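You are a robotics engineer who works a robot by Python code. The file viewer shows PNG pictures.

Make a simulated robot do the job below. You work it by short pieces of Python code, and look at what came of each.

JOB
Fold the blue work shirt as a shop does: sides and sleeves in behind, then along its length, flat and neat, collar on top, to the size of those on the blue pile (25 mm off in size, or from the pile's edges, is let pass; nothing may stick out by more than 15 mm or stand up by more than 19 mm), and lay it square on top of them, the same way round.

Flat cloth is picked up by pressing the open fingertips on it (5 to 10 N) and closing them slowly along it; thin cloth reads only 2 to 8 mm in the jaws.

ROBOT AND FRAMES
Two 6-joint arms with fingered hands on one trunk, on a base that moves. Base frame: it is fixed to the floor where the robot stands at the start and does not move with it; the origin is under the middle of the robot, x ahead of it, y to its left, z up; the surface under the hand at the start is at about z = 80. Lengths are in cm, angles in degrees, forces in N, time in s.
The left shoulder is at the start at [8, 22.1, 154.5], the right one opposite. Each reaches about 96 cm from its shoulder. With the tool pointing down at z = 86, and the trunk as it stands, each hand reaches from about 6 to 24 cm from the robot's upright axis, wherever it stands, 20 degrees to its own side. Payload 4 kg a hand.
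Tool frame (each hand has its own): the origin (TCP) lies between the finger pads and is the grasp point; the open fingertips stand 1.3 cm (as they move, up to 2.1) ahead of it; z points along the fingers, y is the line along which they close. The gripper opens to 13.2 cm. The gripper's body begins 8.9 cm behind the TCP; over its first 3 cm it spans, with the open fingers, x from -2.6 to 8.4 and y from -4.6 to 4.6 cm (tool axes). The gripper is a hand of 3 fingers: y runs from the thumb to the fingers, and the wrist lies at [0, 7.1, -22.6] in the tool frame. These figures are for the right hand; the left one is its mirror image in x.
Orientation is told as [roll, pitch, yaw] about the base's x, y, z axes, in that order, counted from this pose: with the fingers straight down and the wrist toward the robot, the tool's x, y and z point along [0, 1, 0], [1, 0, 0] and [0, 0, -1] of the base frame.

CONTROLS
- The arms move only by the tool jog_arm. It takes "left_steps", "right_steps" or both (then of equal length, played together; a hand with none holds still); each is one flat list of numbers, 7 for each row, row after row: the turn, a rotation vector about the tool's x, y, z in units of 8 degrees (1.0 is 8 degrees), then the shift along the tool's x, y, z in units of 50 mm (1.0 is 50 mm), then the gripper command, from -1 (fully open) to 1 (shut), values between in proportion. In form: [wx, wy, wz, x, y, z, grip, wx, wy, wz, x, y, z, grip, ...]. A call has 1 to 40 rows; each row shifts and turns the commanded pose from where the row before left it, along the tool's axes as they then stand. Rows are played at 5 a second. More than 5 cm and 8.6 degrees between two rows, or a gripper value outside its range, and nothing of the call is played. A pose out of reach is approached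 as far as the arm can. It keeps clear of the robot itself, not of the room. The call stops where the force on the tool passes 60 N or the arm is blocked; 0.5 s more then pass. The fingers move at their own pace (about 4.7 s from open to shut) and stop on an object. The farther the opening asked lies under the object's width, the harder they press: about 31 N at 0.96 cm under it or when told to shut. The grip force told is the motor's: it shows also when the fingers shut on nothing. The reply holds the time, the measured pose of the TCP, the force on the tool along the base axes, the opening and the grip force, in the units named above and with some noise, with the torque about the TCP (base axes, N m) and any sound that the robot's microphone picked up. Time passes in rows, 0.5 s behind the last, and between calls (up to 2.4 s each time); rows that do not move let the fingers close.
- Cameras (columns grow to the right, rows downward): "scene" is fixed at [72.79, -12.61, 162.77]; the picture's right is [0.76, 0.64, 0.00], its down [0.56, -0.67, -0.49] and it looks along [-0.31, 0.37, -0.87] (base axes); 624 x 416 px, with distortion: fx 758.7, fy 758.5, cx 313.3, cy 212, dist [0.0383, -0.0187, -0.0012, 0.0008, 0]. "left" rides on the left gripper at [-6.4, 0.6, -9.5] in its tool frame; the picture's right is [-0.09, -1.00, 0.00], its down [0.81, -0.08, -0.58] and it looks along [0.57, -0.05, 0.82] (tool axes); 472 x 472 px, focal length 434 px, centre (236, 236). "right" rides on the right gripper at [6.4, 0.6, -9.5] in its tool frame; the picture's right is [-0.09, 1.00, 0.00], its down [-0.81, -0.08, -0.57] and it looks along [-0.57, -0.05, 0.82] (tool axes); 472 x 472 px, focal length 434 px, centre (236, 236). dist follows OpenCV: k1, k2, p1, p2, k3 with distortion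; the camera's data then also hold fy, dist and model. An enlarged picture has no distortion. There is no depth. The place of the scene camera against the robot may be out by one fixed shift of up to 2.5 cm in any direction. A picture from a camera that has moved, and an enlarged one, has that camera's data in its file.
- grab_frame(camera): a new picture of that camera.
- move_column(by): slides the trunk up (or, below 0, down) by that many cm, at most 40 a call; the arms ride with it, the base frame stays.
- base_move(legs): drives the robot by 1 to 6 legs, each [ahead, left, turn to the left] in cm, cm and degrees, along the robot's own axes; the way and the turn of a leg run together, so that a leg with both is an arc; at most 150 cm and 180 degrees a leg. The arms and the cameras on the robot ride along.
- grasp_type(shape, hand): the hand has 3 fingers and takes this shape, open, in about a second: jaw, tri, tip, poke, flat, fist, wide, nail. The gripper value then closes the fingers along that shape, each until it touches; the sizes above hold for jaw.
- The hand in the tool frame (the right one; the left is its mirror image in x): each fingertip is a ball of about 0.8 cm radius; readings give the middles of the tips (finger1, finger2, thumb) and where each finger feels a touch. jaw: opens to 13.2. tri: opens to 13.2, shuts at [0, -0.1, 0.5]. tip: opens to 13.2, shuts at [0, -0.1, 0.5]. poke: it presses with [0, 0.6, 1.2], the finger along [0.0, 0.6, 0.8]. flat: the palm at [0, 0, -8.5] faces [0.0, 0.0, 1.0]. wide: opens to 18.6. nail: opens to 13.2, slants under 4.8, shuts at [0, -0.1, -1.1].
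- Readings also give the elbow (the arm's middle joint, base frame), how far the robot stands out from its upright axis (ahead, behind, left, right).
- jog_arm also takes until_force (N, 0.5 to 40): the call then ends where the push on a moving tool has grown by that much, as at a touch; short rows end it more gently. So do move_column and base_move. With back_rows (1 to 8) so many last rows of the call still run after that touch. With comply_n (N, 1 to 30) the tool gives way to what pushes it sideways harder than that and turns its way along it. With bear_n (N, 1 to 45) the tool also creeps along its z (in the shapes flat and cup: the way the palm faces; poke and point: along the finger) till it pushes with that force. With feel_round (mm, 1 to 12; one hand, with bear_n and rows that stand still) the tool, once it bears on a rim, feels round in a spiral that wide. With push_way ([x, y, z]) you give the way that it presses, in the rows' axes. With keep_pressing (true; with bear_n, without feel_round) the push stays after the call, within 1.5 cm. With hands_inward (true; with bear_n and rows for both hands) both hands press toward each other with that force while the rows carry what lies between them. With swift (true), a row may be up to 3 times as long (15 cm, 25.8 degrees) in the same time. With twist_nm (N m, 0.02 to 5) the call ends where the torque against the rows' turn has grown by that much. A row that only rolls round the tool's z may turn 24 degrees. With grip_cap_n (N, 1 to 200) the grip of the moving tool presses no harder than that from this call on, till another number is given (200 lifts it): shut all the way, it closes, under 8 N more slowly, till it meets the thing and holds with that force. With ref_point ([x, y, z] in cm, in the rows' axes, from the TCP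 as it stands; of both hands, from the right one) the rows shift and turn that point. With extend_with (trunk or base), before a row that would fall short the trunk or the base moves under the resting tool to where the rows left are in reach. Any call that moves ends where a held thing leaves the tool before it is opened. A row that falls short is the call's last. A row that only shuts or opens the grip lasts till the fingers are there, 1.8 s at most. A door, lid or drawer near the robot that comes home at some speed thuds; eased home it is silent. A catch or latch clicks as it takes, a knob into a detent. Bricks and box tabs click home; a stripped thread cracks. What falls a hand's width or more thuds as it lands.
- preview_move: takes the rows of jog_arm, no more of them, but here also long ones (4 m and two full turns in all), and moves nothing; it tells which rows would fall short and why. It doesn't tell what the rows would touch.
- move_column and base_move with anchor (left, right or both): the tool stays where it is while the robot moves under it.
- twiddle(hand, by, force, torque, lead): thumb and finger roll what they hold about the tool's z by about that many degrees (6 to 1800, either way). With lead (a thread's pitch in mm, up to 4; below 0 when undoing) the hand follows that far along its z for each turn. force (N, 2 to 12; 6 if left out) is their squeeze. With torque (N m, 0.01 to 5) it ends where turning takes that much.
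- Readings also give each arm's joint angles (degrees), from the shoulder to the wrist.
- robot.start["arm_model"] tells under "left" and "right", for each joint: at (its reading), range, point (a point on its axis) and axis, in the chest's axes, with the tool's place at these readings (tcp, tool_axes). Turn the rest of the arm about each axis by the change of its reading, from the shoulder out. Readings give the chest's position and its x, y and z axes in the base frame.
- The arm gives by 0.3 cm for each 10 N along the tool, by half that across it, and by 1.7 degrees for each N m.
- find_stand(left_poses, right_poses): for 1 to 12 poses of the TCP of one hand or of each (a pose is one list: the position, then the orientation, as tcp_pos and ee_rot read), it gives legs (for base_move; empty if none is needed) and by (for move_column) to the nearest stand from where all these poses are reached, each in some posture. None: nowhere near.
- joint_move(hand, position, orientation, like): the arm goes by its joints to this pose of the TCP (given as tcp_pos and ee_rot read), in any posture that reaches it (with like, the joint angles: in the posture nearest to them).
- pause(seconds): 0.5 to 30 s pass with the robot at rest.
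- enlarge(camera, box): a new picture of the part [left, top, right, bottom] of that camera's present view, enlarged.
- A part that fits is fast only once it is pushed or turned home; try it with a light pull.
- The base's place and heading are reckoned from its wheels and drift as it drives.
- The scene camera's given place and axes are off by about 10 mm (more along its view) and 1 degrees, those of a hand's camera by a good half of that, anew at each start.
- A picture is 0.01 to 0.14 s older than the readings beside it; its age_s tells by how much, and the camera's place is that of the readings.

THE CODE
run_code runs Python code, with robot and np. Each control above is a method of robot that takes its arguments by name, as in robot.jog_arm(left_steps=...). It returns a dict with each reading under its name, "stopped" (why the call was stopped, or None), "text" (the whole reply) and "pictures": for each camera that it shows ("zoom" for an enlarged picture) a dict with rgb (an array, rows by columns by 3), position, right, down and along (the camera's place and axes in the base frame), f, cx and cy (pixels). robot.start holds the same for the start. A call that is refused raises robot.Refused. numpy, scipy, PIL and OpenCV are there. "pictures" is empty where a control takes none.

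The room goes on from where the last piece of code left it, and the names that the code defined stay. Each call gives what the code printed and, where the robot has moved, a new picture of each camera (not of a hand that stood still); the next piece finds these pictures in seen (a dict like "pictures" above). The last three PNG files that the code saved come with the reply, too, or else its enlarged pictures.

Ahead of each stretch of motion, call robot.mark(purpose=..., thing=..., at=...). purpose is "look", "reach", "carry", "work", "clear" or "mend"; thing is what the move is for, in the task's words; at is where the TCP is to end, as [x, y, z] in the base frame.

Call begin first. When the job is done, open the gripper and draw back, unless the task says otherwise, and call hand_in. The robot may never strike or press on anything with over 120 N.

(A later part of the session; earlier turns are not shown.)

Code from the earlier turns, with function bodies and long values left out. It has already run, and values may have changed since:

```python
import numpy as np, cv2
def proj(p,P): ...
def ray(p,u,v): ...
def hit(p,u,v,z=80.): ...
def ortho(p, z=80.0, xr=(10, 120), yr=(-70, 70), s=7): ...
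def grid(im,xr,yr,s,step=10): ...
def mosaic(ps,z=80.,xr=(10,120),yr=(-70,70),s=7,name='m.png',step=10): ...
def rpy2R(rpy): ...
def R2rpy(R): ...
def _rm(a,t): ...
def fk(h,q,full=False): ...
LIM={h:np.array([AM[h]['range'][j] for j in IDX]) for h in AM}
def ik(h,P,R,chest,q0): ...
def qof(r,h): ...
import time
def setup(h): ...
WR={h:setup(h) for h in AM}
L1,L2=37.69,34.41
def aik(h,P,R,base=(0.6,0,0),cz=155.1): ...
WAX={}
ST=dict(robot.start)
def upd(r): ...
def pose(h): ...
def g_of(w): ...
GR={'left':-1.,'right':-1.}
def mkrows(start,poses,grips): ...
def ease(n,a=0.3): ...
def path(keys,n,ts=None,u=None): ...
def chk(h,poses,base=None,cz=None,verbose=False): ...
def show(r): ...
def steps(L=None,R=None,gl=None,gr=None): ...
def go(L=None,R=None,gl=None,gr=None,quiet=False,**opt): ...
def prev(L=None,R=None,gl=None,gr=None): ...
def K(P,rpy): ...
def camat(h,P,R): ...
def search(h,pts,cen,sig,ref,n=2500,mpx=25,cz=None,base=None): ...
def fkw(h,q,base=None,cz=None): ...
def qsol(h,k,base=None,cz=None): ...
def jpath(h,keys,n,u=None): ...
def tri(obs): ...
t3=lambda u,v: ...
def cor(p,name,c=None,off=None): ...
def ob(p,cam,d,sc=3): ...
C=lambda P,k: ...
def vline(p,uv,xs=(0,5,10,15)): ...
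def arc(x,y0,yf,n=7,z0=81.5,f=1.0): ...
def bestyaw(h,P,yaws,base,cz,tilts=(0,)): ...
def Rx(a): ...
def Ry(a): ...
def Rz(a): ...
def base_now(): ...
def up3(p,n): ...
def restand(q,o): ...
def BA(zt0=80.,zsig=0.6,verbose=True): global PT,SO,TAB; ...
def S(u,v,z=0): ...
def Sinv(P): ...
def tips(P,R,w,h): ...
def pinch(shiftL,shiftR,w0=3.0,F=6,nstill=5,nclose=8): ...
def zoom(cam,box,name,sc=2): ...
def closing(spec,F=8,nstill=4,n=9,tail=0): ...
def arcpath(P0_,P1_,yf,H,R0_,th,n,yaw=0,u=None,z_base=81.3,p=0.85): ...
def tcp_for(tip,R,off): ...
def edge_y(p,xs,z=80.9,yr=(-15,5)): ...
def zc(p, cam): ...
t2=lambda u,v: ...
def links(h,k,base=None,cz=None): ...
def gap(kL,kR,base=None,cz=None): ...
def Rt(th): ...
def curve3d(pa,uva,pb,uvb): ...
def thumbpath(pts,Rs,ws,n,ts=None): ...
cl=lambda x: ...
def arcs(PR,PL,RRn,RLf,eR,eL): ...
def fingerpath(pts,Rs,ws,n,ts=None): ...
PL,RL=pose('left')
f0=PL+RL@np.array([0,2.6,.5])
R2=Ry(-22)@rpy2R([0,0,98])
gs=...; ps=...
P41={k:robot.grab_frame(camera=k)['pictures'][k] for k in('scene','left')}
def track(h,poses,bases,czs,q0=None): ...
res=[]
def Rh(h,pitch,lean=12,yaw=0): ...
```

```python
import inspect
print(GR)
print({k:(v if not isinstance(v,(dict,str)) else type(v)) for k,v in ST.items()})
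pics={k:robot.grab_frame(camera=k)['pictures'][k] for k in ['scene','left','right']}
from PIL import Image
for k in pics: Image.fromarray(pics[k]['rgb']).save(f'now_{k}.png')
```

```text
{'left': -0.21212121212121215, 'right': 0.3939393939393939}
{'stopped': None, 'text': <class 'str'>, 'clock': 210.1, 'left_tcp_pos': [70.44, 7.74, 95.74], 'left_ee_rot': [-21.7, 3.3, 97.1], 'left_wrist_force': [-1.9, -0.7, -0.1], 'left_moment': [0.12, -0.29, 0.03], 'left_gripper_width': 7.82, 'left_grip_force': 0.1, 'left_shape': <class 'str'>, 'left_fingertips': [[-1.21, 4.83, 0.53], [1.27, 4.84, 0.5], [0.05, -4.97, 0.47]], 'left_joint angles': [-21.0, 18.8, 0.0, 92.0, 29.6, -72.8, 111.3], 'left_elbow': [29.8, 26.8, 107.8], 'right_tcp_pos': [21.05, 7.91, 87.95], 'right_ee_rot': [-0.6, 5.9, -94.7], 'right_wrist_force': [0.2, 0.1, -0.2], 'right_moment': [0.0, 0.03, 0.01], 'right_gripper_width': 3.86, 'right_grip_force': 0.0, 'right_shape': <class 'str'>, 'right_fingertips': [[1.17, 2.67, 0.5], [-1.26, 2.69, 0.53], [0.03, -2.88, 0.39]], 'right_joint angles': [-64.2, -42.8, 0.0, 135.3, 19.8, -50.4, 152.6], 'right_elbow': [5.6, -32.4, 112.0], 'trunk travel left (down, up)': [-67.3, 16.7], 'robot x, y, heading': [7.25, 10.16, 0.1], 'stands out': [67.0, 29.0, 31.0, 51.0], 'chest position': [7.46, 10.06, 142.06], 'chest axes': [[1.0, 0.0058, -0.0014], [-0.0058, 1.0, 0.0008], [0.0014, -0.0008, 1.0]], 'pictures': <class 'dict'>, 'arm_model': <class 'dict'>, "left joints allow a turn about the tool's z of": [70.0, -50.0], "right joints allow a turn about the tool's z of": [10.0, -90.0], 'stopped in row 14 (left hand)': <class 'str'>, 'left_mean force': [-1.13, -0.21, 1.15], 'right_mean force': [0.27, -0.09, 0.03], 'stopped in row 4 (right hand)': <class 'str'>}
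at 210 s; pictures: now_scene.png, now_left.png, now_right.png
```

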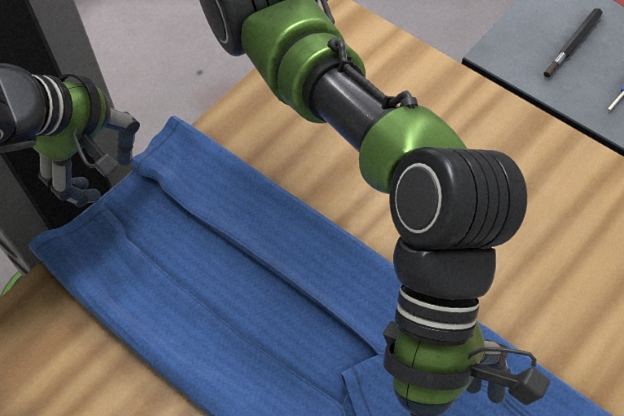

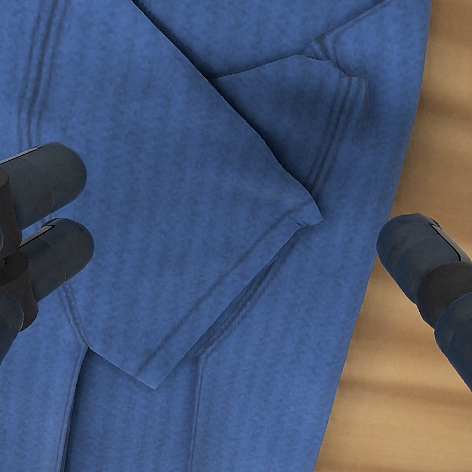

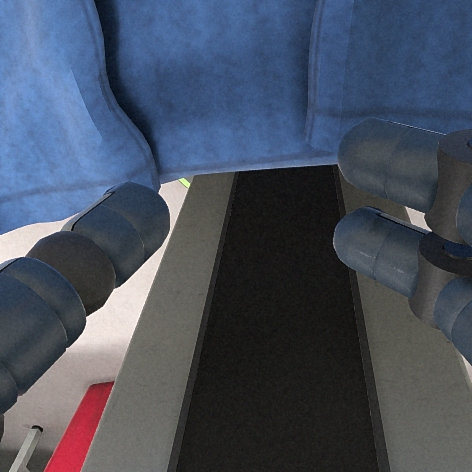

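```python
import dis
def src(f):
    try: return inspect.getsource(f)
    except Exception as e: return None
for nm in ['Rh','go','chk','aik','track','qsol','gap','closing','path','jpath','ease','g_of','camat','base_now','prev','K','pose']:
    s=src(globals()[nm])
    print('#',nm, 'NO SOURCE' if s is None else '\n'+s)
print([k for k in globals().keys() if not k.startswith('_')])
```

```text
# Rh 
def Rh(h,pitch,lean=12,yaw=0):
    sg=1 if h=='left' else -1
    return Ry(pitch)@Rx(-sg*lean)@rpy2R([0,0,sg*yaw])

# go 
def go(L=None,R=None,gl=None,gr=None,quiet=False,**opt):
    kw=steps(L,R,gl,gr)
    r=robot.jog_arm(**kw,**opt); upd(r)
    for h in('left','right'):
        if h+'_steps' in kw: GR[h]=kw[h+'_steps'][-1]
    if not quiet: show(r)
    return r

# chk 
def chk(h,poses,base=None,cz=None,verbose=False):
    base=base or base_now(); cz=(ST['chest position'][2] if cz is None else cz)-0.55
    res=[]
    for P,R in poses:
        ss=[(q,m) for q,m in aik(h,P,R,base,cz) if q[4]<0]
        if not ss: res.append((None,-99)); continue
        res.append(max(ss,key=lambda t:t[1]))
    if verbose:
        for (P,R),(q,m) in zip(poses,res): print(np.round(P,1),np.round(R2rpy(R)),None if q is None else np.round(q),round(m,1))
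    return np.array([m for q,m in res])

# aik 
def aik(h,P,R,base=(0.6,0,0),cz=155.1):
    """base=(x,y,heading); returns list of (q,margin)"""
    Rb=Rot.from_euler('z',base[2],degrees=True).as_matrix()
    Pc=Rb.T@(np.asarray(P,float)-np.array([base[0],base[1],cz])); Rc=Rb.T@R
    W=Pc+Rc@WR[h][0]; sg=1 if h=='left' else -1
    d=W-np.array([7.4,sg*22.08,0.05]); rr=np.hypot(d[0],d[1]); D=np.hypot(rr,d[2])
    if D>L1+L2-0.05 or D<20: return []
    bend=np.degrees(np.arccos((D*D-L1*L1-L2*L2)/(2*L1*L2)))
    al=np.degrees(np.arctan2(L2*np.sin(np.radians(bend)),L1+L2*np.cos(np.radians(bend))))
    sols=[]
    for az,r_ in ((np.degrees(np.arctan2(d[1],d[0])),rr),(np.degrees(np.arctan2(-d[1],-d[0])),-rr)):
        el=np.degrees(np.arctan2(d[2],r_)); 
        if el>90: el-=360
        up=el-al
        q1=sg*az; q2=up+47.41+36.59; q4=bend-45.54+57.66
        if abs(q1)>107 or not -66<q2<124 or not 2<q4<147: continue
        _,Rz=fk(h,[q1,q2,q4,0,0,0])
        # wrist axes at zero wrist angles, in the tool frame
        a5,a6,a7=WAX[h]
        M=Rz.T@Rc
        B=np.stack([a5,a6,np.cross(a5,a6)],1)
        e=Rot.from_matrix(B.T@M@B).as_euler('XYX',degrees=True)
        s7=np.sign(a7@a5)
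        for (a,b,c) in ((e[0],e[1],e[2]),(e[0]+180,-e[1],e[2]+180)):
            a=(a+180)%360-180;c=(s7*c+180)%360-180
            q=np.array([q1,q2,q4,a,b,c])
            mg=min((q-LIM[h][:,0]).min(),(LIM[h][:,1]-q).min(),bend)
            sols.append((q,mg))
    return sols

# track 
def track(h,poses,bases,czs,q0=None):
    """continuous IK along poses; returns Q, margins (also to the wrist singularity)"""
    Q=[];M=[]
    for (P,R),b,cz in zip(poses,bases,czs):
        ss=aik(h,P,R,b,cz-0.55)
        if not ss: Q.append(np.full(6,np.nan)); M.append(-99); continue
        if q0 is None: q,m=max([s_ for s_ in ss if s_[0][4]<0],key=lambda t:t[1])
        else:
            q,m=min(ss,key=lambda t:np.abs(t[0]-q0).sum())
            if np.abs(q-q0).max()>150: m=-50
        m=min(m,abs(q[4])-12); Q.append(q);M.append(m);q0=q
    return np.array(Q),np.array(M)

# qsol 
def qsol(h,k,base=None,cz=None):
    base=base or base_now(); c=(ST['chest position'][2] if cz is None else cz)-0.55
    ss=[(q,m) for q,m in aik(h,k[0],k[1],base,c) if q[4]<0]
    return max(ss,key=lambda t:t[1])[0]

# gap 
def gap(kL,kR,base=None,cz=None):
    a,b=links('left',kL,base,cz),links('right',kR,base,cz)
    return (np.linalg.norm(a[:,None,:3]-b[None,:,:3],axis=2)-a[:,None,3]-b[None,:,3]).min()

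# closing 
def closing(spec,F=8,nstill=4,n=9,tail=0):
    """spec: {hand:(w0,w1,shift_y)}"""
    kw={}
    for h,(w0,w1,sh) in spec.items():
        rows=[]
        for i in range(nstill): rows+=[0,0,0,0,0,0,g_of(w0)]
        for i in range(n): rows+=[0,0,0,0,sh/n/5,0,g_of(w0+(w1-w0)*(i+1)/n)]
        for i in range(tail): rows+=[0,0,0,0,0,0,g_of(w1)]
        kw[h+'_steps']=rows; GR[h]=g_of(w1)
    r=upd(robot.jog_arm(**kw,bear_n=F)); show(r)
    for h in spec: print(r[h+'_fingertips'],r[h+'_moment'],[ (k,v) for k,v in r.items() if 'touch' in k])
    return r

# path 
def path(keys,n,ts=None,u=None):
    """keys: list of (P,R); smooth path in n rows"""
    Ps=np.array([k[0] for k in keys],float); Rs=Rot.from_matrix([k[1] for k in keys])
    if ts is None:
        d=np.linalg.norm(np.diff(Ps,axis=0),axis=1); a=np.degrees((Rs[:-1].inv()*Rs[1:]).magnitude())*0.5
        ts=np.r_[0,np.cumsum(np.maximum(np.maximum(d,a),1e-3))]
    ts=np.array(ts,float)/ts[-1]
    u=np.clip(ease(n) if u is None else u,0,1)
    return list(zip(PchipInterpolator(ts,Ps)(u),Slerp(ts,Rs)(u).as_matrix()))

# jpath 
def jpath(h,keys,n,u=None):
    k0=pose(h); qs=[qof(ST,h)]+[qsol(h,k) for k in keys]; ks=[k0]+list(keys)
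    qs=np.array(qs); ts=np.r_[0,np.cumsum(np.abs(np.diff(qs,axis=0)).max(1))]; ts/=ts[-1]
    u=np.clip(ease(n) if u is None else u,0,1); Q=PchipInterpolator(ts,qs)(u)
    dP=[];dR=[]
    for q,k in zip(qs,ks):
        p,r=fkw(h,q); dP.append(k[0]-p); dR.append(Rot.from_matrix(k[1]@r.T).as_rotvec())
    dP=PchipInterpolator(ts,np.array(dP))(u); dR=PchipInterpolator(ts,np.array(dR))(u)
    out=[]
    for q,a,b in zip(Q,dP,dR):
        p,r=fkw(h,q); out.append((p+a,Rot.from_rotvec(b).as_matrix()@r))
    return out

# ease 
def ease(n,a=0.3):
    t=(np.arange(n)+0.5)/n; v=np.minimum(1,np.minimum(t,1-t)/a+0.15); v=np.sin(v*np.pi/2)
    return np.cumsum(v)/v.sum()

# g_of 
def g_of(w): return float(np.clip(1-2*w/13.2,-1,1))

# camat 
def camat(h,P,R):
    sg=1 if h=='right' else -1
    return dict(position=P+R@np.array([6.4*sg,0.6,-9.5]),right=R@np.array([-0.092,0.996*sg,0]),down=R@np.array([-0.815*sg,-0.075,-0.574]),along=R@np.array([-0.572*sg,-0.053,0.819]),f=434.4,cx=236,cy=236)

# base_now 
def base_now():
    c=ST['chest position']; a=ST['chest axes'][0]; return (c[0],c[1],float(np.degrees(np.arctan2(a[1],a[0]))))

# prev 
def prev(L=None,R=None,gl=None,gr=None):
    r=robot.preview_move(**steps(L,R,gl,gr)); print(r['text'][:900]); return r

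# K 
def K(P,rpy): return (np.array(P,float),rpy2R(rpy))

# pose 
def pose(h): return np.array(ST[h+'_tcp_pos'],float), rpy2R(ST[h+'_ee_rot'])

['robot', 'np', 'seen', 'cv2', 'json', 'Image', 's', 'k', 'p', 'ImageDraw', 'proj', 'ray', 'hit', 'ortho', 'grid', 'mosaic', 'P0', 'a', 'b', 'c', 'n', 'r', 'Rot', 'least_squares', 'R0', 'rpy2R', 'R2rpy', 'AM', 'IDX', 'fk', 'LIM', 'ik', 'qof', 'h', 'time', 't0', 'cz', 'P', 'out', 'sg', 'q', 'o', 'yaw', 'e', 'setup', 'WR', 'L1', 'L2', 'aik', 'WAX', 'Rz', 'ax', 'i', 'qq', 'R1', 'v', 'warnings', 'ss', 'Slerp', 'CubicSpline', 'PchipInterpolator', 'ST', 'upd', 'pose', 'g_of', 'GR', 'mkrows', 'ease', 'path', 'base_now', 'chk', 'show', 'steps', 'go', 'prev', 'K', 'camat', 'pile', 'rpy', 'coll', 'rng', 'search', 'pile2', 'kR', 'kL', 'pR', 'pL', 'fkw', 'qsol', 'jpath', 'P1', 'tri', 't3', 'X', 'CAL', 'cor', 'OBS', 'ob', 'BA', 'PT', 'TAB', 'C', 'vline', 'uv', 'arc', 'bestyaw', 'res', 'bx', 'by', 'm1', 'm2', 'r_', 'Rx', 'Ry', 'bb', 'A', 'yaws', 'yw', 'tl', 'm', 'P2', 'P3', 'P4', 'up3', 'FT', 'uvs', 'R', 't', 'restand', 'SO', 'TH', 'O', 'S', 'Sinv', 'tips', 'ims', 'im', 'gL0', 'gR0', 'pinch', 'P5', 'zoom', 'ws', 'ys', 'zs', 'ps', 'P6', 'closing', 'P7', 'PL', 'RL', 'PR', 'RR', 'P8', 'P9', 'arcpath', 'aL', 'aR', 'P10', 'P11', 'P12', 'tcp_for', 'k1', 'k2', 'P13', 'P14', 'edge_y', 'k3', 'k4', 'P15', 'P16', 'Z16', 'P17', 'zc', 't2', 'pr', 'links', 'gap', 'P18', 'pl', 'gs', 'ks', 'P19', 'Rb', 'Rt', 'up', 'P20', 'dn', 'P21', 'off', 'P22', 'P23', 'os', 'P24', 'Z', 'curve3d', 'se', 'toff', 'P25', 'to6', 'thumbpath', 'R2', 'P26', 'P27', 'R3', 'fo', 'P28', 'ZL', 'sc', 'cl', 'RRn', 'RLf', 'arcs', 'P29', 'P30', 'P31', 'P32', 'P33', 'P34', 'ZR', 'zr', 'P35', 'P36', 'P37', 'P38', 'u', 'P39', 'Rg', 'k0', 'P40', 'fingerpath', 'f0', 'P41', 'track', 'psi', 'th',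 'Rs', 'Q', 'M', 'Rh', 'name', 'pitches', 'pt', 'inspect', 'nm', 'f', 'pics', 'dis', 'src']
at 210 s; pictures: none, as the robot has not moved
```

```python
pr_=cor(pics['right'],'right') if True else None
for nm,uv in [('red corner',(92,385)),('red r',(113,383)),('red low',(42,470)),('rack',(37,428)),('green',(185,182))]:
    print(nm,[np.round(hit(pr_,uv[0],uv[1],z),0) for z in (0,20,40)])
ps_=cor(pics['scene'],'scene')
print('scene green',[np.round(hit(ps_,12,282,z),0) for z in (0,20,30,40)])
print(LIM['left'],LIM['right'])
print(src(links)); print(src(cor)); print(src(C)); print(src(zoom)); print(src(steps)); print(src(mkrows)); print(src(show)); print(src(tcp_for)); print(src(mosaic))
import glob,os
print(sorted(glob.glob('*.png'),key=os.path.getmtime))
```

```text
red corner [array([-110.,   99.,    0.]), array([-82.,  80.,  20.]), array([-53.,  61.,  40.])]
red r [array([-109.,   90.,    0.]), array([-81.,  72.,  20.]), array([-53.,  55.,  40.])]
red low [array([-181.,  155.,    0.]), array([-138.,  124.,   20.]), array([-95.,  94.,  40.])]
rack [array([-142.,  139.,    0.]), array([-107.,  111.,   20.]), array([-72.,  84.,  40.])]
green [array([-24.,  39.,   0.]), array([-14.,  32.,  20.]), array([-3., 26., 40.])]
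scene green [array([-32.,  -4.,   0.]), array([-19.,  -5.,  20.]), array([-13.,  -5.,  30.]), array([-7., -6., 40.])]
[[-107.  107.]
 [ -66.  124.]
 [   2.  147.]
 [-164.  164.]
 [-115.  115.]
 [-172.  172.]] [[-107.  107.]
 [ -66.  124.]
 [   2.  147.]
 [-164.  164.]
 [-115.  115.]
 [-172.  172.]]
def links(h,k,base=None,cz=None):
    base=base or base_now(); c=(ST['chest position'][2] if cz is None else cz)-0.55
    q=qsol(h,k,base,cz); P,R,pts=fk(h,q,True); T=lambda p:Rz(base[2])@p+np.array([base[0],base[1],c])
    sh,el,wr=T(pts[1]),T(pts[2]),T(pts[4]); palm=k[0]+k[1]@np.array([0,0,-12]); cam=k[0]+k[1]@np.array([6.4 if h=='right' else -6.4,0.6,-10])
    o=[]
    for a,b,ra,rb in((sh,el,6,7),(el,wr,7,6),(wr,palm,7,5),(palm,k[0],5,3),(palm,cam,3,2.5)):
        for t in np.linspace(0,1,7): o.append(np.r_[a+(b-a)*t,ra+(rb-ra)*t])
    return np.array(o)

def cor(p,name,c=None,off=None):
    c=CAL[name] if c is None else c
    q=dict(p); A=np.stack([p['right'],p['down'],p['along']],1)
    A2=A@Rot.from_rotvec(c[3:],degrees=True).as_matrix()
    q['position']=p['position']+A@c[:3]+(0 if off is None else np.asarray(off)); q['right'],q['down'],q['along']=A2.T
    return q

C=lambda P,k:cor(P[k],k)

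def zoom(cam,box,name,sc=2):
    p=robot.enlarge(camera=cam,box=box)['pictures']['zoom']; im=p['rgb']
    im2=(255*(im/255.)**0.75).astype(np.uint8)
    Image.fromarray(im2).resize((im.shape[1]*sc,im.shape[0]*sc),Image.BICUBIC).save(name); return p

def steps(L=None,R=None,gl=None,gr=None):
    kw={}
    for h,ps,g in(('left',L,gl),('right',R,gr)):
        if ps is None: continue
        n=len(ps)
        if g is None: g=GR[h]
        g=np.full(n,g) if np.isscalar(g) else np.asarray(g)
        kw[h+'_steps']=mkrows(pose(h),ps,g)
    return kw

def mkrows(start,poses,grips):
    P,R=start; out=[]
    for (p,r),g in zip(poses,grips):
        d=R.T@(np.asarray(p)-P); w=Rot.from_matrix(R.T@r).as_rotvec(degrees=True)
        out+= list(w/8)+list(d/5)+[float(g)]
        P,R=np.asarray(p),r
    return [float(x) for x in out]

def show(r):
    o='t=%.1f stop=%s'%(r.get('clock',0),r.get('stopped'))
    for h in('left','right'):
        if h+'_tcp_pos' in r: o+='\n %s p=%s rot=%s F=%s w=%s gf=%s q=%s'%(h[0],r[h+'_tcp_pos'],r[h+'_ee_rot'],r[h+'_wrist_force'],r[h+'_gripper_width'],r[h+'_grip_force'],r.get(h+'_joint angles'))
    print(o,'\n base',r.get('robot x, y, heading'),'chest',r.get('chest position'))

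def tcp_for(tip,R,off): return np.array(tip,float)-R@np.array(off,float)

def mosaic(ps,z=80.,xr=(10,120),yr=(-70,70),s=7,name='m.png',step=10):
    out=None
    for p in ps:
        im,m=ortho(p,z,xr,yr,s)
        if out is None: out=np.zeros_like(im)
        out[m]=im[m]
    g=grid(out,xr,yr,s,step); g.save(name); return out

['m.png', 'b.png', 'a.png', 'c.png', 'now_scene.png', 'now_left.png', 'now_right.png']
at 210 s; pictures: none, as the robot has not moved
```

```python
print(L1,L2,WR,WAX)
def Rc_(h,al,psi,phi=0,flip=False):
    """al: pitch of the hand (0 down, -90 ahead), psi: yaw of the pair, phi: in-plane turn toward the other hand"""
    sg=1 if h=='left' else -1
    R=Rz(psi)@Ry(al)@Rx(-sg*phi)@rpy2R([0,0,0])
    return R@Rz(180) if flip else R
def bestbranch(h,poses,bases,czs):
    ss=aik(h,poses[0][0],poses[0][1],bases[0],czs[0]-0.55); best=(None,-99)
    for q,m in ss:
        if m<0: continue
        Q,M=track(h,poses,bases,czs,q0=q)
        if M.min()>best[1]: best=(Q,M.min())
    return best
t=np.linspace(0,1,7)
def CD(h,phi,flip,al0=-10,al1=48):
    x=49.8 if h=='left' else 28.4
    return [(np.array([x,-20-30*np.sin(u*np.pi/2)**0.9,87.5+31*np.cos(u*np.pi/2)**1.3 if u<1 else 87.5]),Rc_(h,al0+(al1-al0)*u,-90,phi,flip)) for u in t]
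t0=time.time(); res=[]
for bx in (-30,-22,-14,-6):
  for by in (-65,-55,-45,-35,-25):
    for hd in (-30,0,20):
        b=(bx,by,hd); o={}
        for h,phis in (('left',(-20,0,)),('right',(15,35))):
            best=(-99,)
            for phi in phis:
                for fl in (False,True):
                    Q,m=bestbranch(h,CD(h,phi,fl),[b]*7,[158]*7)
                    if m>best[0]: best=(round(m),phi,fl,np.round(Q[0]),np.round(Q[-1]))
            o[h]=best
        res.append((min(o['left'][0],o['right'][0]),b,o))
res.sort(key=lambda r:-r[0]); print(time.time()-t0)
for r_ in res[:25]: print(r_)
```

```text
37.69 34.41 {'left': (array([-2.4960000e-03,  7.0658120e+00, -2.2552465e+01]), array([-1.3390000e-05,  6.4273332e-01, -7.6603406e-01])), 'right': (array([-5.5680000e-03,  7.0642960e+00, -2.2561844e+01]), array([-1.1020000e-05, -6.4273272e-01,  7.6608853e-01]))} {'left': [array([-4.39196076e-05,  6.42723914e-01, -7.66097885e-01]), array([-9.99999998e-01,  1.33626180e-05,  6.85396509e-05]), array([-2.06577161e-05,  6.42760764e-01, -7.66066968e-01])], 'right': [array([ 4.22280038e-05, -6.42796083e-01,  7.66037332e-01]), array([-9.99999992e-01, -1.18506599e-04, -4.43158219e-05]), array([-9.36157010e-06, -6.42733783e-01,  7.66089606e-01])]}
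0.8268365859985352
(7, (-6, -65, -30), {'left': (12, -20, False, array([  71.,   12.,  118.,  -13.,  -97., -127.]), array([  -4.,   18.,   28.,  -76., -103.,  -31.])), 'right': (7, 35, False, array([-98.,  64.,  21., -17., -44., 150.]), array([-67.,  11.,  34., 146., -54.,   1.]))})
(-99, (-30, -65, -30), {'left': (-99,), 'right': (-99,)})
(-99, (-30, -65, 0), {'left': (-99,), 'right': (-99,)})
(-99, (-30, -65, 20), {'left': (-99,), 'right': (13, 35, False, array([-43.,  54.,  41., -11., -53., 140.]), array([ -5.,  16.,  25., 135., -61.,   6.]))})
(-99, (-30, -55, -30), {'left': (-99,), 'right': (-99,)})
(-99, (-30, -55, 0), {'left': (-99,), 'right': (-99,)})
(-99, (-30, -55, 20), {'left': (-99,), 'right': (26, 35, False, array([-38.,  36.,  75.,  -6., -68., 132.]), array([ 11.,   8.,  38., 118., -68.,  17.]))})
(-99, (-30, -45, -30), {'left': (-99,), 'right': (-99,)})
(-99, (-30, -45, 0), {'left': (-99,), 'right': (-99,)})
(-99, (-30, -45, 20), {'left': (-99,), 'right': (26, 35, False, array([-32.,  23.,  96.,  -1., -76., 126.]), array([ 30.,   8.,  38., 104., -80.,  22.]))})
(-99, (-30, -35, -30), {'left': (-99,), 'right': (-99,)})
(-99, (-30, -35, 0), {'left': (-99,), 'right': (0, 35, True, array([ -51.,   39.,   65.,  -62., -115.,  -51.]), array([  3.,   5.,  64.,   5., -44., -71.]))})
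(-99, (-30, -35, 20), {'left': (-99,), 'right': (12, 35, False, array([-24.,  13., 111.,   5., -81., 119.]), array([ 46.,  17.,  24.,  92., -92.,  19.]))})
(-99, (-30, -25, -30), {'left': (-99,), 'right': (-99,)})
(-99, (-30, -25, 0), {'left': (-99,), 'right': (2, 35, True, array([ -44.,   27.,   86.,  -65., -113.,  -63.]), array([ 17.,   8.,  60.,  13., -45., -90.]))})
(-99, (-30, -25, 20), {'left': (-99,), 'right': (-99,)})
(-99, (-22, -65, -30), {'left': (-99,), 'right': (-99,)})
(-99, (-22, -65, 0), {'left': (-99,), 'right': (-99,)})
(-99, (-22, -65, 20), {'left': (-99,), 'right': (25, 15, False, array([-43.,  55.,  45.,   3., -67., 147.]), array([ -2.,   6.,  47., 111., -63.,  38.]))})
(-99, (-22, -55, -30), {'left': (-99,), 'right': (-99,)})
(-99, (-22, -55, 0), {'left': (-99,), 'right': (24, 35, False, array([-61.,  41.,  66.,  -8., -64., 136.]), array([-16.,   8.,  38., 124., -64.,  14.]))})
(-99, (-22, -55, 20), {'left': (-99,), 'right': (29, 15, False, array([-39.,  37.,  78.,   5., -83., 143.]), array([ 16.,   1.,  52.,  99., -77.,  43.]))})
(-99, (-22, -45, -30), {'left': (-99,), 'right': (-99,)})
(-99, (-22, -45, 0), {'left': (-99,), 'right': (30, 35, False, array([-55.,  27.,  90.,  -4., -74., 129.]), array([  3.,   5.,  42., 109., -75.,  22.]))})
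(-99, (-22, -45, 20), {'left': (-99,), 'right': (23, 15, False, array([-33.,  25.,  98.,   8., -92., 139.]), array([ 34.,   3.,  50.,  87., -92.,  43.]))})
at 210 s; pictures: none, as the robot has not moved
```

```python
t0=time.time(); res=[]
for cz in (150,158):
 for bx in (-14,-8,-2,4,10):
  for by in (-65,-58,-51,-44,-37,-30):
    for hd in (-30,-15,0,15):
        b=(bx,by,hd); o={}
        for h,phis in (('left',(-25,-10,5)),('right',(15,35))):
            best=(-99,)
            for phi in phis:
                for fl in (False,True):
                  for al0 in (-25,0,20):
                    Q,m=bestbranch(h,CD(h,phi,fl,al0),[b]*7,[cz]*7)
                    if m>best[0]: best=(round(m),phi,fl,al0,np.round(Q[0]).tolist(),np.round(Q[-1]).tolist())
            o[h]=best
        res.append((min(o['left'][0],o['right'][0]),b,cz,o))
res.sort(key=lambda r:-r[0]); print(time.time()-t0)
for r_ in res[:30]: print(r_)
```

```text
11.279881238937378
(16, (-14, -65, -30), 150, {'left': (16, -25, False, 0, [61.0, 22.0, 116.0, -23.0, -96.0, -123.0], [1.0, 14.0, 50.0, -86.0, -99.0, -48.0]), 'right': (24, 15, False, 20, [-83.0, 57.0, 46.0, 30.0, -48.0, 131.0], [-52.0, 18.0, 46.0, 105.0, -60.0, 50.0])})
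(11, (-8, -65, -30), 150, {'left': (11, -25, False, 20, [57.0, 7.0, 130.0, 143.0, 82.0, 53.0], [-3.0, 4.0, 63.0, 95.0, 104.0, 129.0]), 'right': (20, 15, False, 20, [-87.0, 49.0, 62.0, 23.0, -53.0, 140.0], [-56.0, 7.0, 61.0, 104.0, -55.0, 55.0])})
(11, (-8, -65, -15), 150, {'left': (11, -25, False, 0, [43.0, 18.0, 122.0, -25.0, -99.0, -122.0], [-19.0, 16.0, 48.0, -84.0, -104.0, -47.0]), 'right': (25, 15, False, 20, [-77.0, 44.0, 71.0, 16.0, -56.0, 147.0], [-46.0, -1.0, 72.0, 106.0, -50.0, 55.0])})
(11, (-8, -37, -15), 150, {'left': (11, -25, True, -25, [35.0, 10.0, 124.0, 74.0, -104.0, 107.0], [-35.0, 34.0, 38.0, -20.0, -65.0, 130.0]), 'right': (16, 15, False, 20, [-57.0, 14.0, 123.0, 31.0, -82.0, 141.0], [5.0, -6.0, 76.0, 86.0, -98.0, 60.0])})
(11, (-8, -30, -30), 150, {'left': (11, -25, True, -25, [47.0, 3.0, 133.0, 73.0, -103.0, 110.0], [-26.0, 33.0, 39.0, -20.0, -67.0, 135.0]), 'right': (13, 35, False, 0, [-73.0, 13.0, 125.0, 10.0, -88.0, 124.0], [-1.0, -2.0, 68.0, 92.0, -94.0, 44.0])})
(10, (-8, -44, 0), 150, {'left': (10, -25, True, -25, [23.0, 18.0, 111.0, 75.0, -105.0, 103.0], [-43.0, 36.0, 34.0, -19.0, -61.0, 124.0]), 'right': (11, 15, False, 20, [-54.0, 15.0, 122.0, 21.0, -78.0, 148.0], [12.0, -17.0, 86.0, 89.0, -90.0, 59.0])})
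(9, (-14, -58, -30), 150, {'left': (9, -25, False, 20, [44.0, 11.0, 124.0, 132.0, 87.0, 61.0], [-7.0, 23.0, 36.0, 99.0, 106.0, 138.0]), 'right': (28, 15, False, 20, [-79.0, 46.0, 68.0, 29.0, -59.0, 134.0], [-44.0, 13.0, 53.0, 100.0, -67.0, 55.0])})
(9, (-8, -51, 15), 150, {'left': (9, -25, True, -25, [11.0, 29.0, 94.0, 75.0, -106.0, 96.0], [-50.0, 40.0, 26.0, -18.0, -55.0, 116.0]), 'right': (9, 15, False, 0, [-53.0, 27.0, 109.0, 4.0, -95.0, 154.0], [17.0, -25.0, 91.0, 93.0, -81.0, 57.0])})
(9, (-8, -65, -30), 158, {'left': (11, -25, False, -25, [76.0, 17.0, 110.0, 2.0, -101.0, -122.0], [-3.0, 20.0, 23.0, -80.0, -100.0, -26.0]), 'right': (9, 35, False, 20, [-93.0, 40.0, 59.0, -2.0, -31.0, 147.0], [-65.0, 16.0, 26.0, 145.0, -57.0, 1.0])})
(9, (-2, -65, -30), 158, {'left': (9, -25, False, -25, [82.0, 11.0, 117.0, 4.0, -103.0, -126.0], [-9.0, 7.0, 43.0, -77.0, -106.0, -32.0]), 'right': (16, 15, False, 20, [-91.0, 40.0, 65.0, 19.0, -46.0, 143.0], [-60.0, 8.0, 44.0, 118.0, -58.0, 34.0])})
(8, (-14, -51, 0), 150, {'left': (8, -25, True, -25, [27.0, 29.0, 93.0, 75.0, -107.0, 95.0], [-34.0, 37.0, 32.0, -17.0, -57.0, 114.0]), 'right': (25, 15, False, 0, [-58.0, 37.0, 92.0, 10.0, -88.0, 146.0], [-4.0, -9.0, 79.0, 94.0, -75.0, 60.0])})
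(8, (-14, -44, -15), 150, {'left': (8, -25, True, -25, [40.0, 20.0, 108.0, 76.0, -107.0, 101.0], [-26.0, 32.0, 42.0, -18.0, -64.0, 120.0]), 'right': (28, 15, False, 20, [-58.0, 26.0, 104.0, 30.0, -75.0, 138.0], [-9.0, 1.0, 69.0, 91.0, -85.0, 60.0])})
(8, (-14, -37, -30), 150, {'left': (8, -25, True, -25, [54.0, 13.0, 119.0, 76.0, -107.0, 105.0], [-17.0, 28.0, 47.0, -18.0, -67.0, 125.0]), 'right': (27, 35, False, 20, [-68.0, 17.0, 112.0, 24.0, -65.0, 125.0], [-16.0, 3.0, 63.0, 98.0, -81.0, 42.0])})
(8, (-2, -65, 0), 150, {'left': (8, -25, False, 20, [15.0, 9.0, 127.0, 133.0, 87.0, 60.0], [-38.0, 18.0, 44.0, 98.0, 107.0, 135.0]), 'right': (13, 15, False, 0, [-74.0, 48.0, 70.0, -1.0, -76.0, 159.0], [-43.0, -17.0, 86.0, 115.0, -40.0, 48.0])})
(8, (-8, -44, -15), 158, {'left': (8, -25, True, -25, [44.0, 7.0, 111.0, 75.0, -107.0, 91.0], [-30.0, 33.0, 23.0, -22.0, -49.0, 132.0]), 'right': (29, 15, False, 20, [-64.0, 14.0, 107.0, 27.0, -65.0, 138.0], [-8.0, -0.0, 54.0, 92.0, -86.0, 44.0])})
(8, (-8, -37, -30), 158, {'left': (8, -25, True, -25, [58.0, -1.0, 121.0, 75.0, -107.0, 92.0], [-22.0, 30.0, 30.0, -22.0, -54.0, 136.0]), 'right': (26, 35, False, 20, [-74.0, 5.0, 114.0, 21.0, -53.0, 125.0], [-13.0, 4.0, 44.0, 99.0, -86.0, 25.0])})
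(8, (4, -37, -15), 158, {'left': (8, -25, True, -25, [43.0, -13.0, 133.0, 75.0, -107.0, 92.0], [-46.0, 27.0, 35.0, -22.0, -59.0, 145.0]), 'right': (9, 35, False, 20, [-85.0, -10.0, 129.0, -9.0, -52.0, 154.0], [24.0, -20.0, 66.0, 83.0, -102.0, 23.0])})
(7, (-14, -65, -15), 150, {'left': (7, -25, False, 20, [31.0, 18.0, 114.0, 134.0, 84.0, 62.0], [-15.0, 32.0, 20.0, 97.0, 100.0, 145.0]), 'right': (32, 15, False, 20, [-72.0, 50.0, 60.0, 22.0, -52.0, 140.0], [-41.0, 7.0, 61.0, 105.0, -55.0, 54.0])})
(7, (-2, -37, -15), 150, {'left': (8, -25, True, -25, [38.0, 2.0, 133.0, 77.0, -107.0, 109.0], [-41.0, 25.0, 53.0, -19.0, -72.0, 133.0]), 'right': (7, 15, False, 20, [-64.0, 9.0, 130.0, -155.0, 82.0, -34.0], [10.0, -14.0, 84.0, -96.0, 102.0, -121.0])})
(7, (4, -65, 15), 150, {'left': (7, -25, False, 20, [-2.0, 9.0, 128.0, 132.0, 88.0, 61.0], [-54.0, 20.0, 41.0, 99.0, 108.0, 137.0]), 'right': (16, 35, False, 20, [-77.0, 27.0, 95.0, 148.0, 62.0, -7.0], [-80.0, -25.0, 87.0, 49.0, 43.0, 116.0])})
(6, (-14, -65, 15), 150, {'left': (6, -25, True, -25, [20.0, 48.0, 59.0, 73.0, -109.0, 77.0], [-34.0, 36.0, 35.0, -13.0, -55.0, 98.0]), 'right': (19, 15, False, 20, [-50.0, 35.0, 87.0, 12.0, -62.0, 153.0], [-15.0, -12.0, 82.0, 105.0, -51.0, 55.0])})
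(6, (-8, -58, -15), 150, {'left': (6, -25, False, 0, [33.0, 15.0, 127.0, 148.0, 104.0, 62.0], [-27.0, 28.0, 28.0, 103.0, 109.0, 143.0]), 'right': (25, 15, False, 20, [-73.0, 35.0, 88.0, 18.0, -64.0, 147.0], [-35.0, -6.0, 76.0, 100.0, -61.0, 58.0])})
(6, (-2, -65, -15), 150, {'left': (6, -25, False, 0, [47.0, 12.0, 132.0, 158.0, 101.0, 54.0], [-25.0, 6.0, 61.0, 98.0, 109.0, 130.0]), 'right': (18, 15, False, 20, [-82.0, 40.0, 79.0, 11.0, -58.0, 154.0], [-52.0, -9.0, 79.0, 110.0, -45.0, 53.0])})
(6, (-14, -65, 0), 158, {'left': (6, -25, True, 20, [26.0, 27.0, 93.0, 30.0, -109.0, 64.0], [-21.0, 31.0, 27.0, -16.0, -43.0, 103.0]), 'right': (29, 15, False, 20, [-61.0, 39.0, 67.0, 19.0, -47.0, 143.0], [-29.0, 7.0, 45.0, 117.0, -59.0, 35.0])})
(6, (-14, -51, -15), 158, {'left': (6, -25, True, -25, [48.0, 20.0, 94.0, 75.0, -109.0, 85.0], [-20.0, 34.0, 22.0, -21.0, -45.0, 121.0]), 'right': (27, 35, False, 0, [-74.0, 30.0, 84.0, -3.0, -62.0, 136.0], [-27.0, 3.0, 45.0, 120.0, -65.0, 18.0])})
(6, (-8, -65, 15), 158, {'left': (6, -25, True, 20, [10.0, 27.0, 94.0, 30.0, -109.0, 66.0], [-37.0, 33.0, 23.0, -17.0, -42.0, 106.0]), 'right': (15, 15, False, 20, [-56.0, 27.0, 87.0, 7.0, -53.0, 157.0], [-22.0, -11.0, 65.0, 123.0, -52.0, 33.0])})
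(6, (4, -44, 0), 158, {'left': (6, -25, True, -25, [30.0, -3.0, 123.0, 76.0, -109.0, 92.0], [-53.0, 25.0, 39.0, -21.0, -58.0, 136.0]), 'right': (10, 15, False, 20, [-71.0, -0.0, 125.0, 6.0, -64.0, 158.0], [23.0, -24.0, 74.0, 81.0, -98.0, 39.0])})
(5, (-8, -58, 15), 150, {'left': (5, -25, True, -25, [17.0, 33.0, 86.0, 77.0, -110.0, 91.0], [-44.0, 28.0, 48.0, -15.0, -63.0, 107.0]), 'right': (16, 15, False, 0, [-56.0, 35.0, 95.0, 2.0, -88.0, 156.0], [-5.0, -23.0, 90.0, 102.0, -61.0, 54.0])})
(5, (-8, -51, 0), 150, {'left': (5, -25, True, -25, [30.0, 22.0, 105.0, 79.0, -110.0, 99.0], [-38.0, 24.0, 55.0, -17.0, -67.0, 115.0]), 'right': (18, 15, False, 0, [-63.0, 33.0, 99.0, 7.0, -90.0, 150.0], [-5.0, -17.0, 86.0, 95.0, -74.0, 59.0])})
(5, (-8, -44, -15), 150, {'left': (5, -25, True, -25, [44.0, 13.0, 118.0, 79.0, -110.0, 104.0], [-30.0, 21.0, 58.0, -18.0, -71.0, 122.0]), 'right': (19, 15, False, 20, [-64.0, 20.0, 113.0, 26.0, -76.0, 143.0], [-8.0, -8.0, 79.0, 90.0, -86.0, 61.0])})
at 210 s; pictures: none, as the robot has not moved
```

```python
yb=9.2
def mg(h,P,R,bx,cz,by=yb,hd=0):
    ss=[(q,min(m,abs(q[4])-12)) for q,m in aik(h,P,R,(bx,by,hd),cz-0.55) if q[4]<0]
    return max([m for q,m in ss],default=-99)
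print('grip: rows cz, cols base x',list(range(-30,-6,3)))
for al in (-60,-50,-40):
  for cz in (142,150,158):
    print(al,cz,[round(mg('left',[18.2,19.6,81],Rh('left',al,12),bx,cz)) for bx in range(-30,-6,3)])
print('apex rel x',list(range(20,50,4)))
for z in (102,107,112):
  for al in (-45,-60,-75):
    print(z,al,[round(mg('left',[rx,19.6,z],Rh('left',al,12),0,158)) for rx in range(20,50,4)])
print('end rel x',list(range(36,64,4)))
for cz in (150,158):
  for al in (-20,-10,0,10):
    print(cz,al,[round(mg('left',[rx,19.6,83.5],Rh('left',al,12),0,cz)) for rx in range(36,64,4)])
kL=(np.array([18.2,19.6,81]),Rh('left',-50,12)); kR=(np.array([18.2,-1.3,81]),Rh('right',-50,12))
print(gap(kL,kR,(-18,yb,0),158),R2rpy(kL[1]),R2rpy(kR[1]))
```

```text
grip: rows cz, cols base x [-30, -27, -24, -21, -18, -15, -12, -9]
-60 142 [44, 41, 38, 36, 32, 28, 24, 22]
-60 150 [39, 38, 37, 35, 34, 32, 30, 28]
-60 158 [24, 24, 23, 22, 21, 20, 19, 21]
-50 142 [36, 37, 36, 34, 31, 29, 27, 23]
-50 150 [49, 50, 47, 43, 39, 35, 31, 28]
-50 158 [39, 39, 38, 37, 36, 34, 32, 30]
-40 142 [22, 23, 24, 25, 27, 28, 26, 24]
-40 150 [36, 36, 37, 38, 40, 38, 35, 31]
-40 158 [50, 50, 51, 51, 48, 44, 40, 37]
apex rel x [20, 24, 28, 32, 36, 40, 44, 48]
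102 -45 [14, 15, 16, 19, 22, 24, 22, 21]
102 -60 [-99, 17, 20, 22, 24, 27, 31, 35]
102 -75 [-99, 1, 20, 22, 26, 31, 35, 37]
107 -45 [5, 6, 8, 10, 14, 15, 13, 12]
107 -60 [-99, 11, 12, 13, 15, 18, 22, 27]
107 -75 [-99, -99, 17, 20, 21, 24, 26, 30]
112 -45 [-99, -99, -99, 3, 6, 6, 4, 3]
112 -60 [-99, 2, 3, 5, 7, 11, 15, 19]
112 -75 [-99, -99, 10, 11, 13, 15, 18, 22]
end rel x [36, 40, 44, 48, 52, 56, 60]
150 -20 [11, 10, 9, 10, 11, 14, 17]
150 -10 [0, 0, 1, 2, 4, 8, 15]
150 0 [-8, -7, -6, -4, 0, 9, -99]
150 10 [-14, -13, -10, -6, 5, -99, -99]
158 -20 [24, 23, 23, 24, 27, 27, -99]
158 -10 [14, 14, 15, 18, 22, -99, -99]
158 0 [6, 7, 10, 16, -99, -99, -99]
158 10 [1, 4, 10, -99, -99, -99, -99]
7.537944526962477 [-1.2000000e+01 -5.0000000e+01  7.9513867e-16] [ 1.2000000e+01 -5.0000000e+01 -7.9513867e-16]
at 210 s; pictures: none, as the robot has not moved
```

```python
robot.mark(purpose='reach',thing='hem corners of the blue work shirt',at=[11,9.2,85])
r=upd(robot.move_column(by=16)); show(r)
r=upd(robot.base_move(legs=[[-27.3,-0.9,0]])); show(r)
Q1={k:robot.grab_frame(camera=k)['pictures'][k] for k in ['scene','left','right']}
kL=(np.array([11.0,19.6,82.5]),Rh('left',-50,12)); kR=(np.array([11.0,-1.3,82.5]),Rh('right',-50,12))
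pL=jpath('left',[kL],22); pR=jpath('right',[kR],22)
for a,b in zip(pL,pR): print(np.round(a[0],1),np.round(R2rpy(a[1])),np.round(b[0],1),np.round(R2rpy(b[1])),round(gap(a,b),1))
```

```text
t=212.7 stop=None
 l p=[70.48, 7.7, 111.62] rot=[-21.8, 3.3, 97.0] F=[-1.4, 0.1, -0.8] w=7.84 gf=0.0 q=[-21.0, 18.8, 0.0, 91.8, 29.6, -72.8, 111.2]
 r p=[21.05, 7.97, 103.88] rot=[-0.6, 5.9, -94.7] F=[0.7, -1.0, -0.6] w=3.86 gf=0.1 q=[-64.5, -42.7, 0.0, 135.3, 19.5, -50.4, 153.0] 
 base [7.25, 10.16, 0.1] chest [7.49, 10.05, 157.98]
t=215.1 stop=None
 l p=[43.36, 6.79, 111.82] rot=[-21.9, 3.3, 97.2] F=[-1.3, 0.0, -0.1] w=7.84 gf=0.0 q=[-21.1, 18.7, 0.0, 92.1, 29.6, -72.9, 111.3]
 r p=[-6.0, 6.81, 103.96] rot=[-0.5, 6.1, -94.9] F=[0.4, -0.1, -0.5] w=3.86 gf=0.1 q=[-64.6, -43.0, 0.0, 135.4, 19.3, -50.0, 153.5] 
 base [-19.83, 9.23, 0.5] chest [-19.66, 8.91, 157.99]
[ 43.1   7.  111. ] [-23.   2.  96.] [ -5.4   6.6 103.4] [  1.   5. -94.] 11.0
[ 42.6   7.4 109.7] [-24.   1.  95.] [ -4.4   6.2 102.5] [  4.   4. -92.] 11.1
[ 41.9   7.9 108.1] [-26.  -2.  92.] [ -3.1   5.7 101.4] [  8.   3. -89.] 11.4
[ 41.    8.5 106.2] [-27.  -5.  90.] [ -1.6   5.1 100.2] [ 12.   0. -86.] 11.9
[ 39.9   9.1 104.2] [-29.  -8.  87.] [ 0.   4.5 98.9] [ 15.  -3. -83.] 12.2
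[ 38.7   9.8 102.2] [-31. -11.  84.] [ 1.6  3.8 97.7] [ 19.  -6. -79.] 12.6
[ 37.4  10.5 100.3] [-32. -15.  80.] [ 3.1  3.1 96.5] [ 22.  -9. -76.] 12.2
[36.  11.2 98.5] [-33. -18.  77.] [ 4.4  2.5 95.5] [ 25. -13. -72.] 11.9
[34.6 11.9 96.7] [-34. -22.  73.] [ 5.7  1.9 94.5] [ 27. -17. -69.] 11.3
[33.  12.6 95.1] [-34. -25.  69.] [ 6.8  1.4 93.5] [ 29. -21. -65.] 10.9
[31.4 13.2 93.6] [-34. -29.  65.] [ 7.9  0.9 92.5] [ 30. -25. -61.] 9.3
[29.6 13.9 92.1] [-34. -32.  60.] [ 8.8  0.5 91.6] [ 31. -29. -57.] 8.0
[27.8 14.5 90.7] [-33. -36.  55.] [ 9.6  0.1 90.6] [ 31. -33. -52.] 6.9
[25.9 15.2 89.4] [-31. -39.  49.] [10.2 -0.2 89.6] [ 31. -37. -47.] 6.3
[23.8 15.8 88.1] [-30. -41.  43.] [10.7 -0.4 88.6] [ 29. -40. -41.] 6.0
[21.7 16.5 87. ] [-27. -44.  36.] [11.1 -0.7 87.6] [ 27. -43. -35.] 6.2
[19.5 17.1 85.8] [-25. -46.  29.] [11.3 -0.8 86.6] [ 25. -46. -28.] 6.1
[17.3 17.8 84.8] [-21. -48.  21.] [11.4 -1.  85.5] [ 22. -47. -21.] 5.5
[15.2 18.4 84. ] [-18. -49.  14.] [11.4 -1.1 84.5] [ 19. -49. -14.] 5.6
[13.3 18.9 83.3] [-16. -50.   8.] [11.3 -1.2 83.6] [ 16. -50.  -8.] 6.2
[11.9 19.3 82.8] [-13. -50.   3.] [11.1 -1.3 82.9] [ 13. -50.  -3.] 6.9
[11.  19.6 82.5] [-12. -50.   0.] [11.  -1.3 82.5] [ 12. -50.  -0.] 7.5
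at 215 s; pictures: scene, right, left
```

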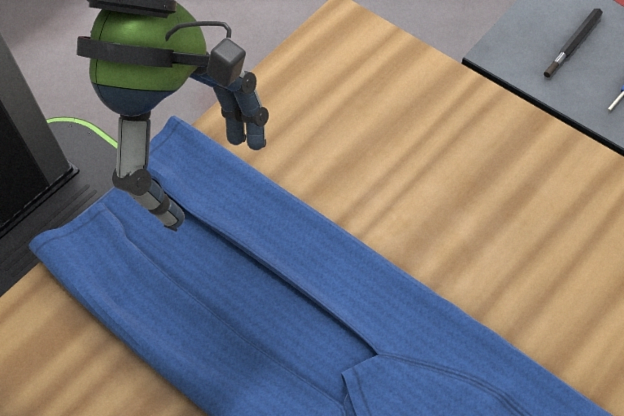

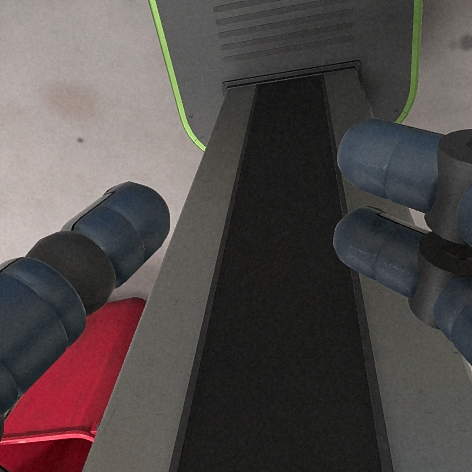

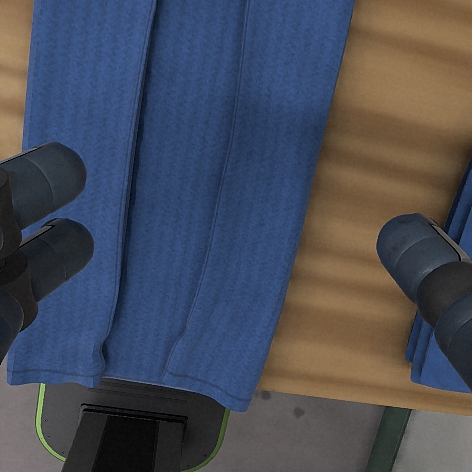

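```python
cl=C(Q1,'left'); cs=C(Q1,'scene'); cr=C(Q1,'right')
for nm,uv in [('bar top l',(386,406)),('bar top r',(411,409)),('bar low l',(367,470)),('bar low r',(394,470)),('base l',(38,420)),('base r',(227,420))]:
    print(nm,[np.round(hit(cl,uv[0],uv[1],z),0) for z in (0,20,40,60,76)])
for nm,uv in [('base l',(152,10)),('base r',(421,10)),('base rear',(200,150)),('red',(140,300))]:
    print(nm,[np.round(hit(cr,uv[0],uv[1],z),0) for z in (0,20,40)])
print('hem corners L', t2 if False else '')
for nm,a,b in [('left corner',(8,384),(173,116)),('right corner',(246,411),(29,245))]:
    print(nm,np.round(hit(cl,*a,80.4),1),np.round(hit(cs,*b,80.4),1))
print('edge',np.round(hit(cl,256,390,80.15),1),np.round(hit(cl,471,414,80.15),1),np.round(hit(cs,0,297,80.15),1),np.round(hit(cs,196,124,80.15),1),np.round(hit(cs,330,0,80.15),1))
print('pile',np.round(hit(cl,412,381,85.5),1))
Image.fromarray((255*(Q1['left']['rgb']/255.)**0.7).astype(np.uint8)).resize((944,944),Image.BICUBIC).save('a.png')
z=zoom('scene',[10,90,220,290],'b.png',2)
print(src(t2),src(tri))
```

```text
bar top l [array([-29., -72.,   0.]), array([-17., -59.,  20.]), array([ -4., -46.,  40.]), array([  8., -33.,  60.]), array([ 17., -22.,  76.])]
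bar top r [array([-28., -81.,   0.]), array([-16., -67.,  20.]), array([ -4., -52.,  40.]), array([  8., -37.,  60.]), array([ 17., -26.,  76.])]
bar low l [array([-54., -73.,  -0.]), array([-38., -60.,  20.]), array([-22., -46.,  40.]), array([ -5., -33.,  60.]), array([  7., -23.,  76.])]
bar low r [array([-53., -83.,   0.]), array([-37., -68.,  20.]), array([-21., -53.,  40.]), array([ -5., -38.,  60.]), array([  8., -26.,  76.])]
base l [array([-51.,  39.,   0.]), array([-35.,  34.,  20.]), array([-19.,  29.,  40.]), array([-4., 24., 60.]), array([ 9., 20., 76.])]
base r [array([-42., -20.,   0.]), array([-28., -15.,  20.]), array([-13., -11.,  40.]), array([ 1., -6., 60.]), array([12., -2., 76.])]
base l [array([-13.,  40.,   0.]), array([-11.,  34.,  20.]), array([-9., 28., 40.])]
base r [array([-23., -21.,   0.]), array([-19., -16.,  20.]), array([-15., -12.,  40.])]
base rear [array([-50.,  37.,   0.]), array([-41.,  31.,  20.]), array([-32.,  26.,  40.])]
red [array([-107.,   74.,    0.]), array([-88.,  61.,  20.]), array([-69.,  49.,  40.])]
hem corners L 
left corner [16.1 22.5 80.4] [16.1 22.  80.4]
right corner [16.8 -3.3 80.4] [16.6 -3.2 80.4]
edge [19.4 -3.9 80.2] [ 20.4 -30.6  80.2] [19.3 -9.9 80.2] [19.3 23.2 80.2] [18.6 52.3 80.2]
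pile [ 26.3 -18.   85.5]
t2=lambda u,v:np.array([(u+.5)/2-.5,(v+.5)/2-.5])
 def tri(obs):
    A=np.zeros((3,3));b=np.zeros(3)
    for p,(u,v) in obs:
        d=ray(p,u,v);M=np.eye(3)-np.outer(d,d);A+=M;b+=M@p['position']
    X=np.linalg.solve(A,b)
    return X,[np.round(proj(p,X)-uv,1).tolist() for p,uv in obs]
at 215 s; pictures: a.png, b.png
```

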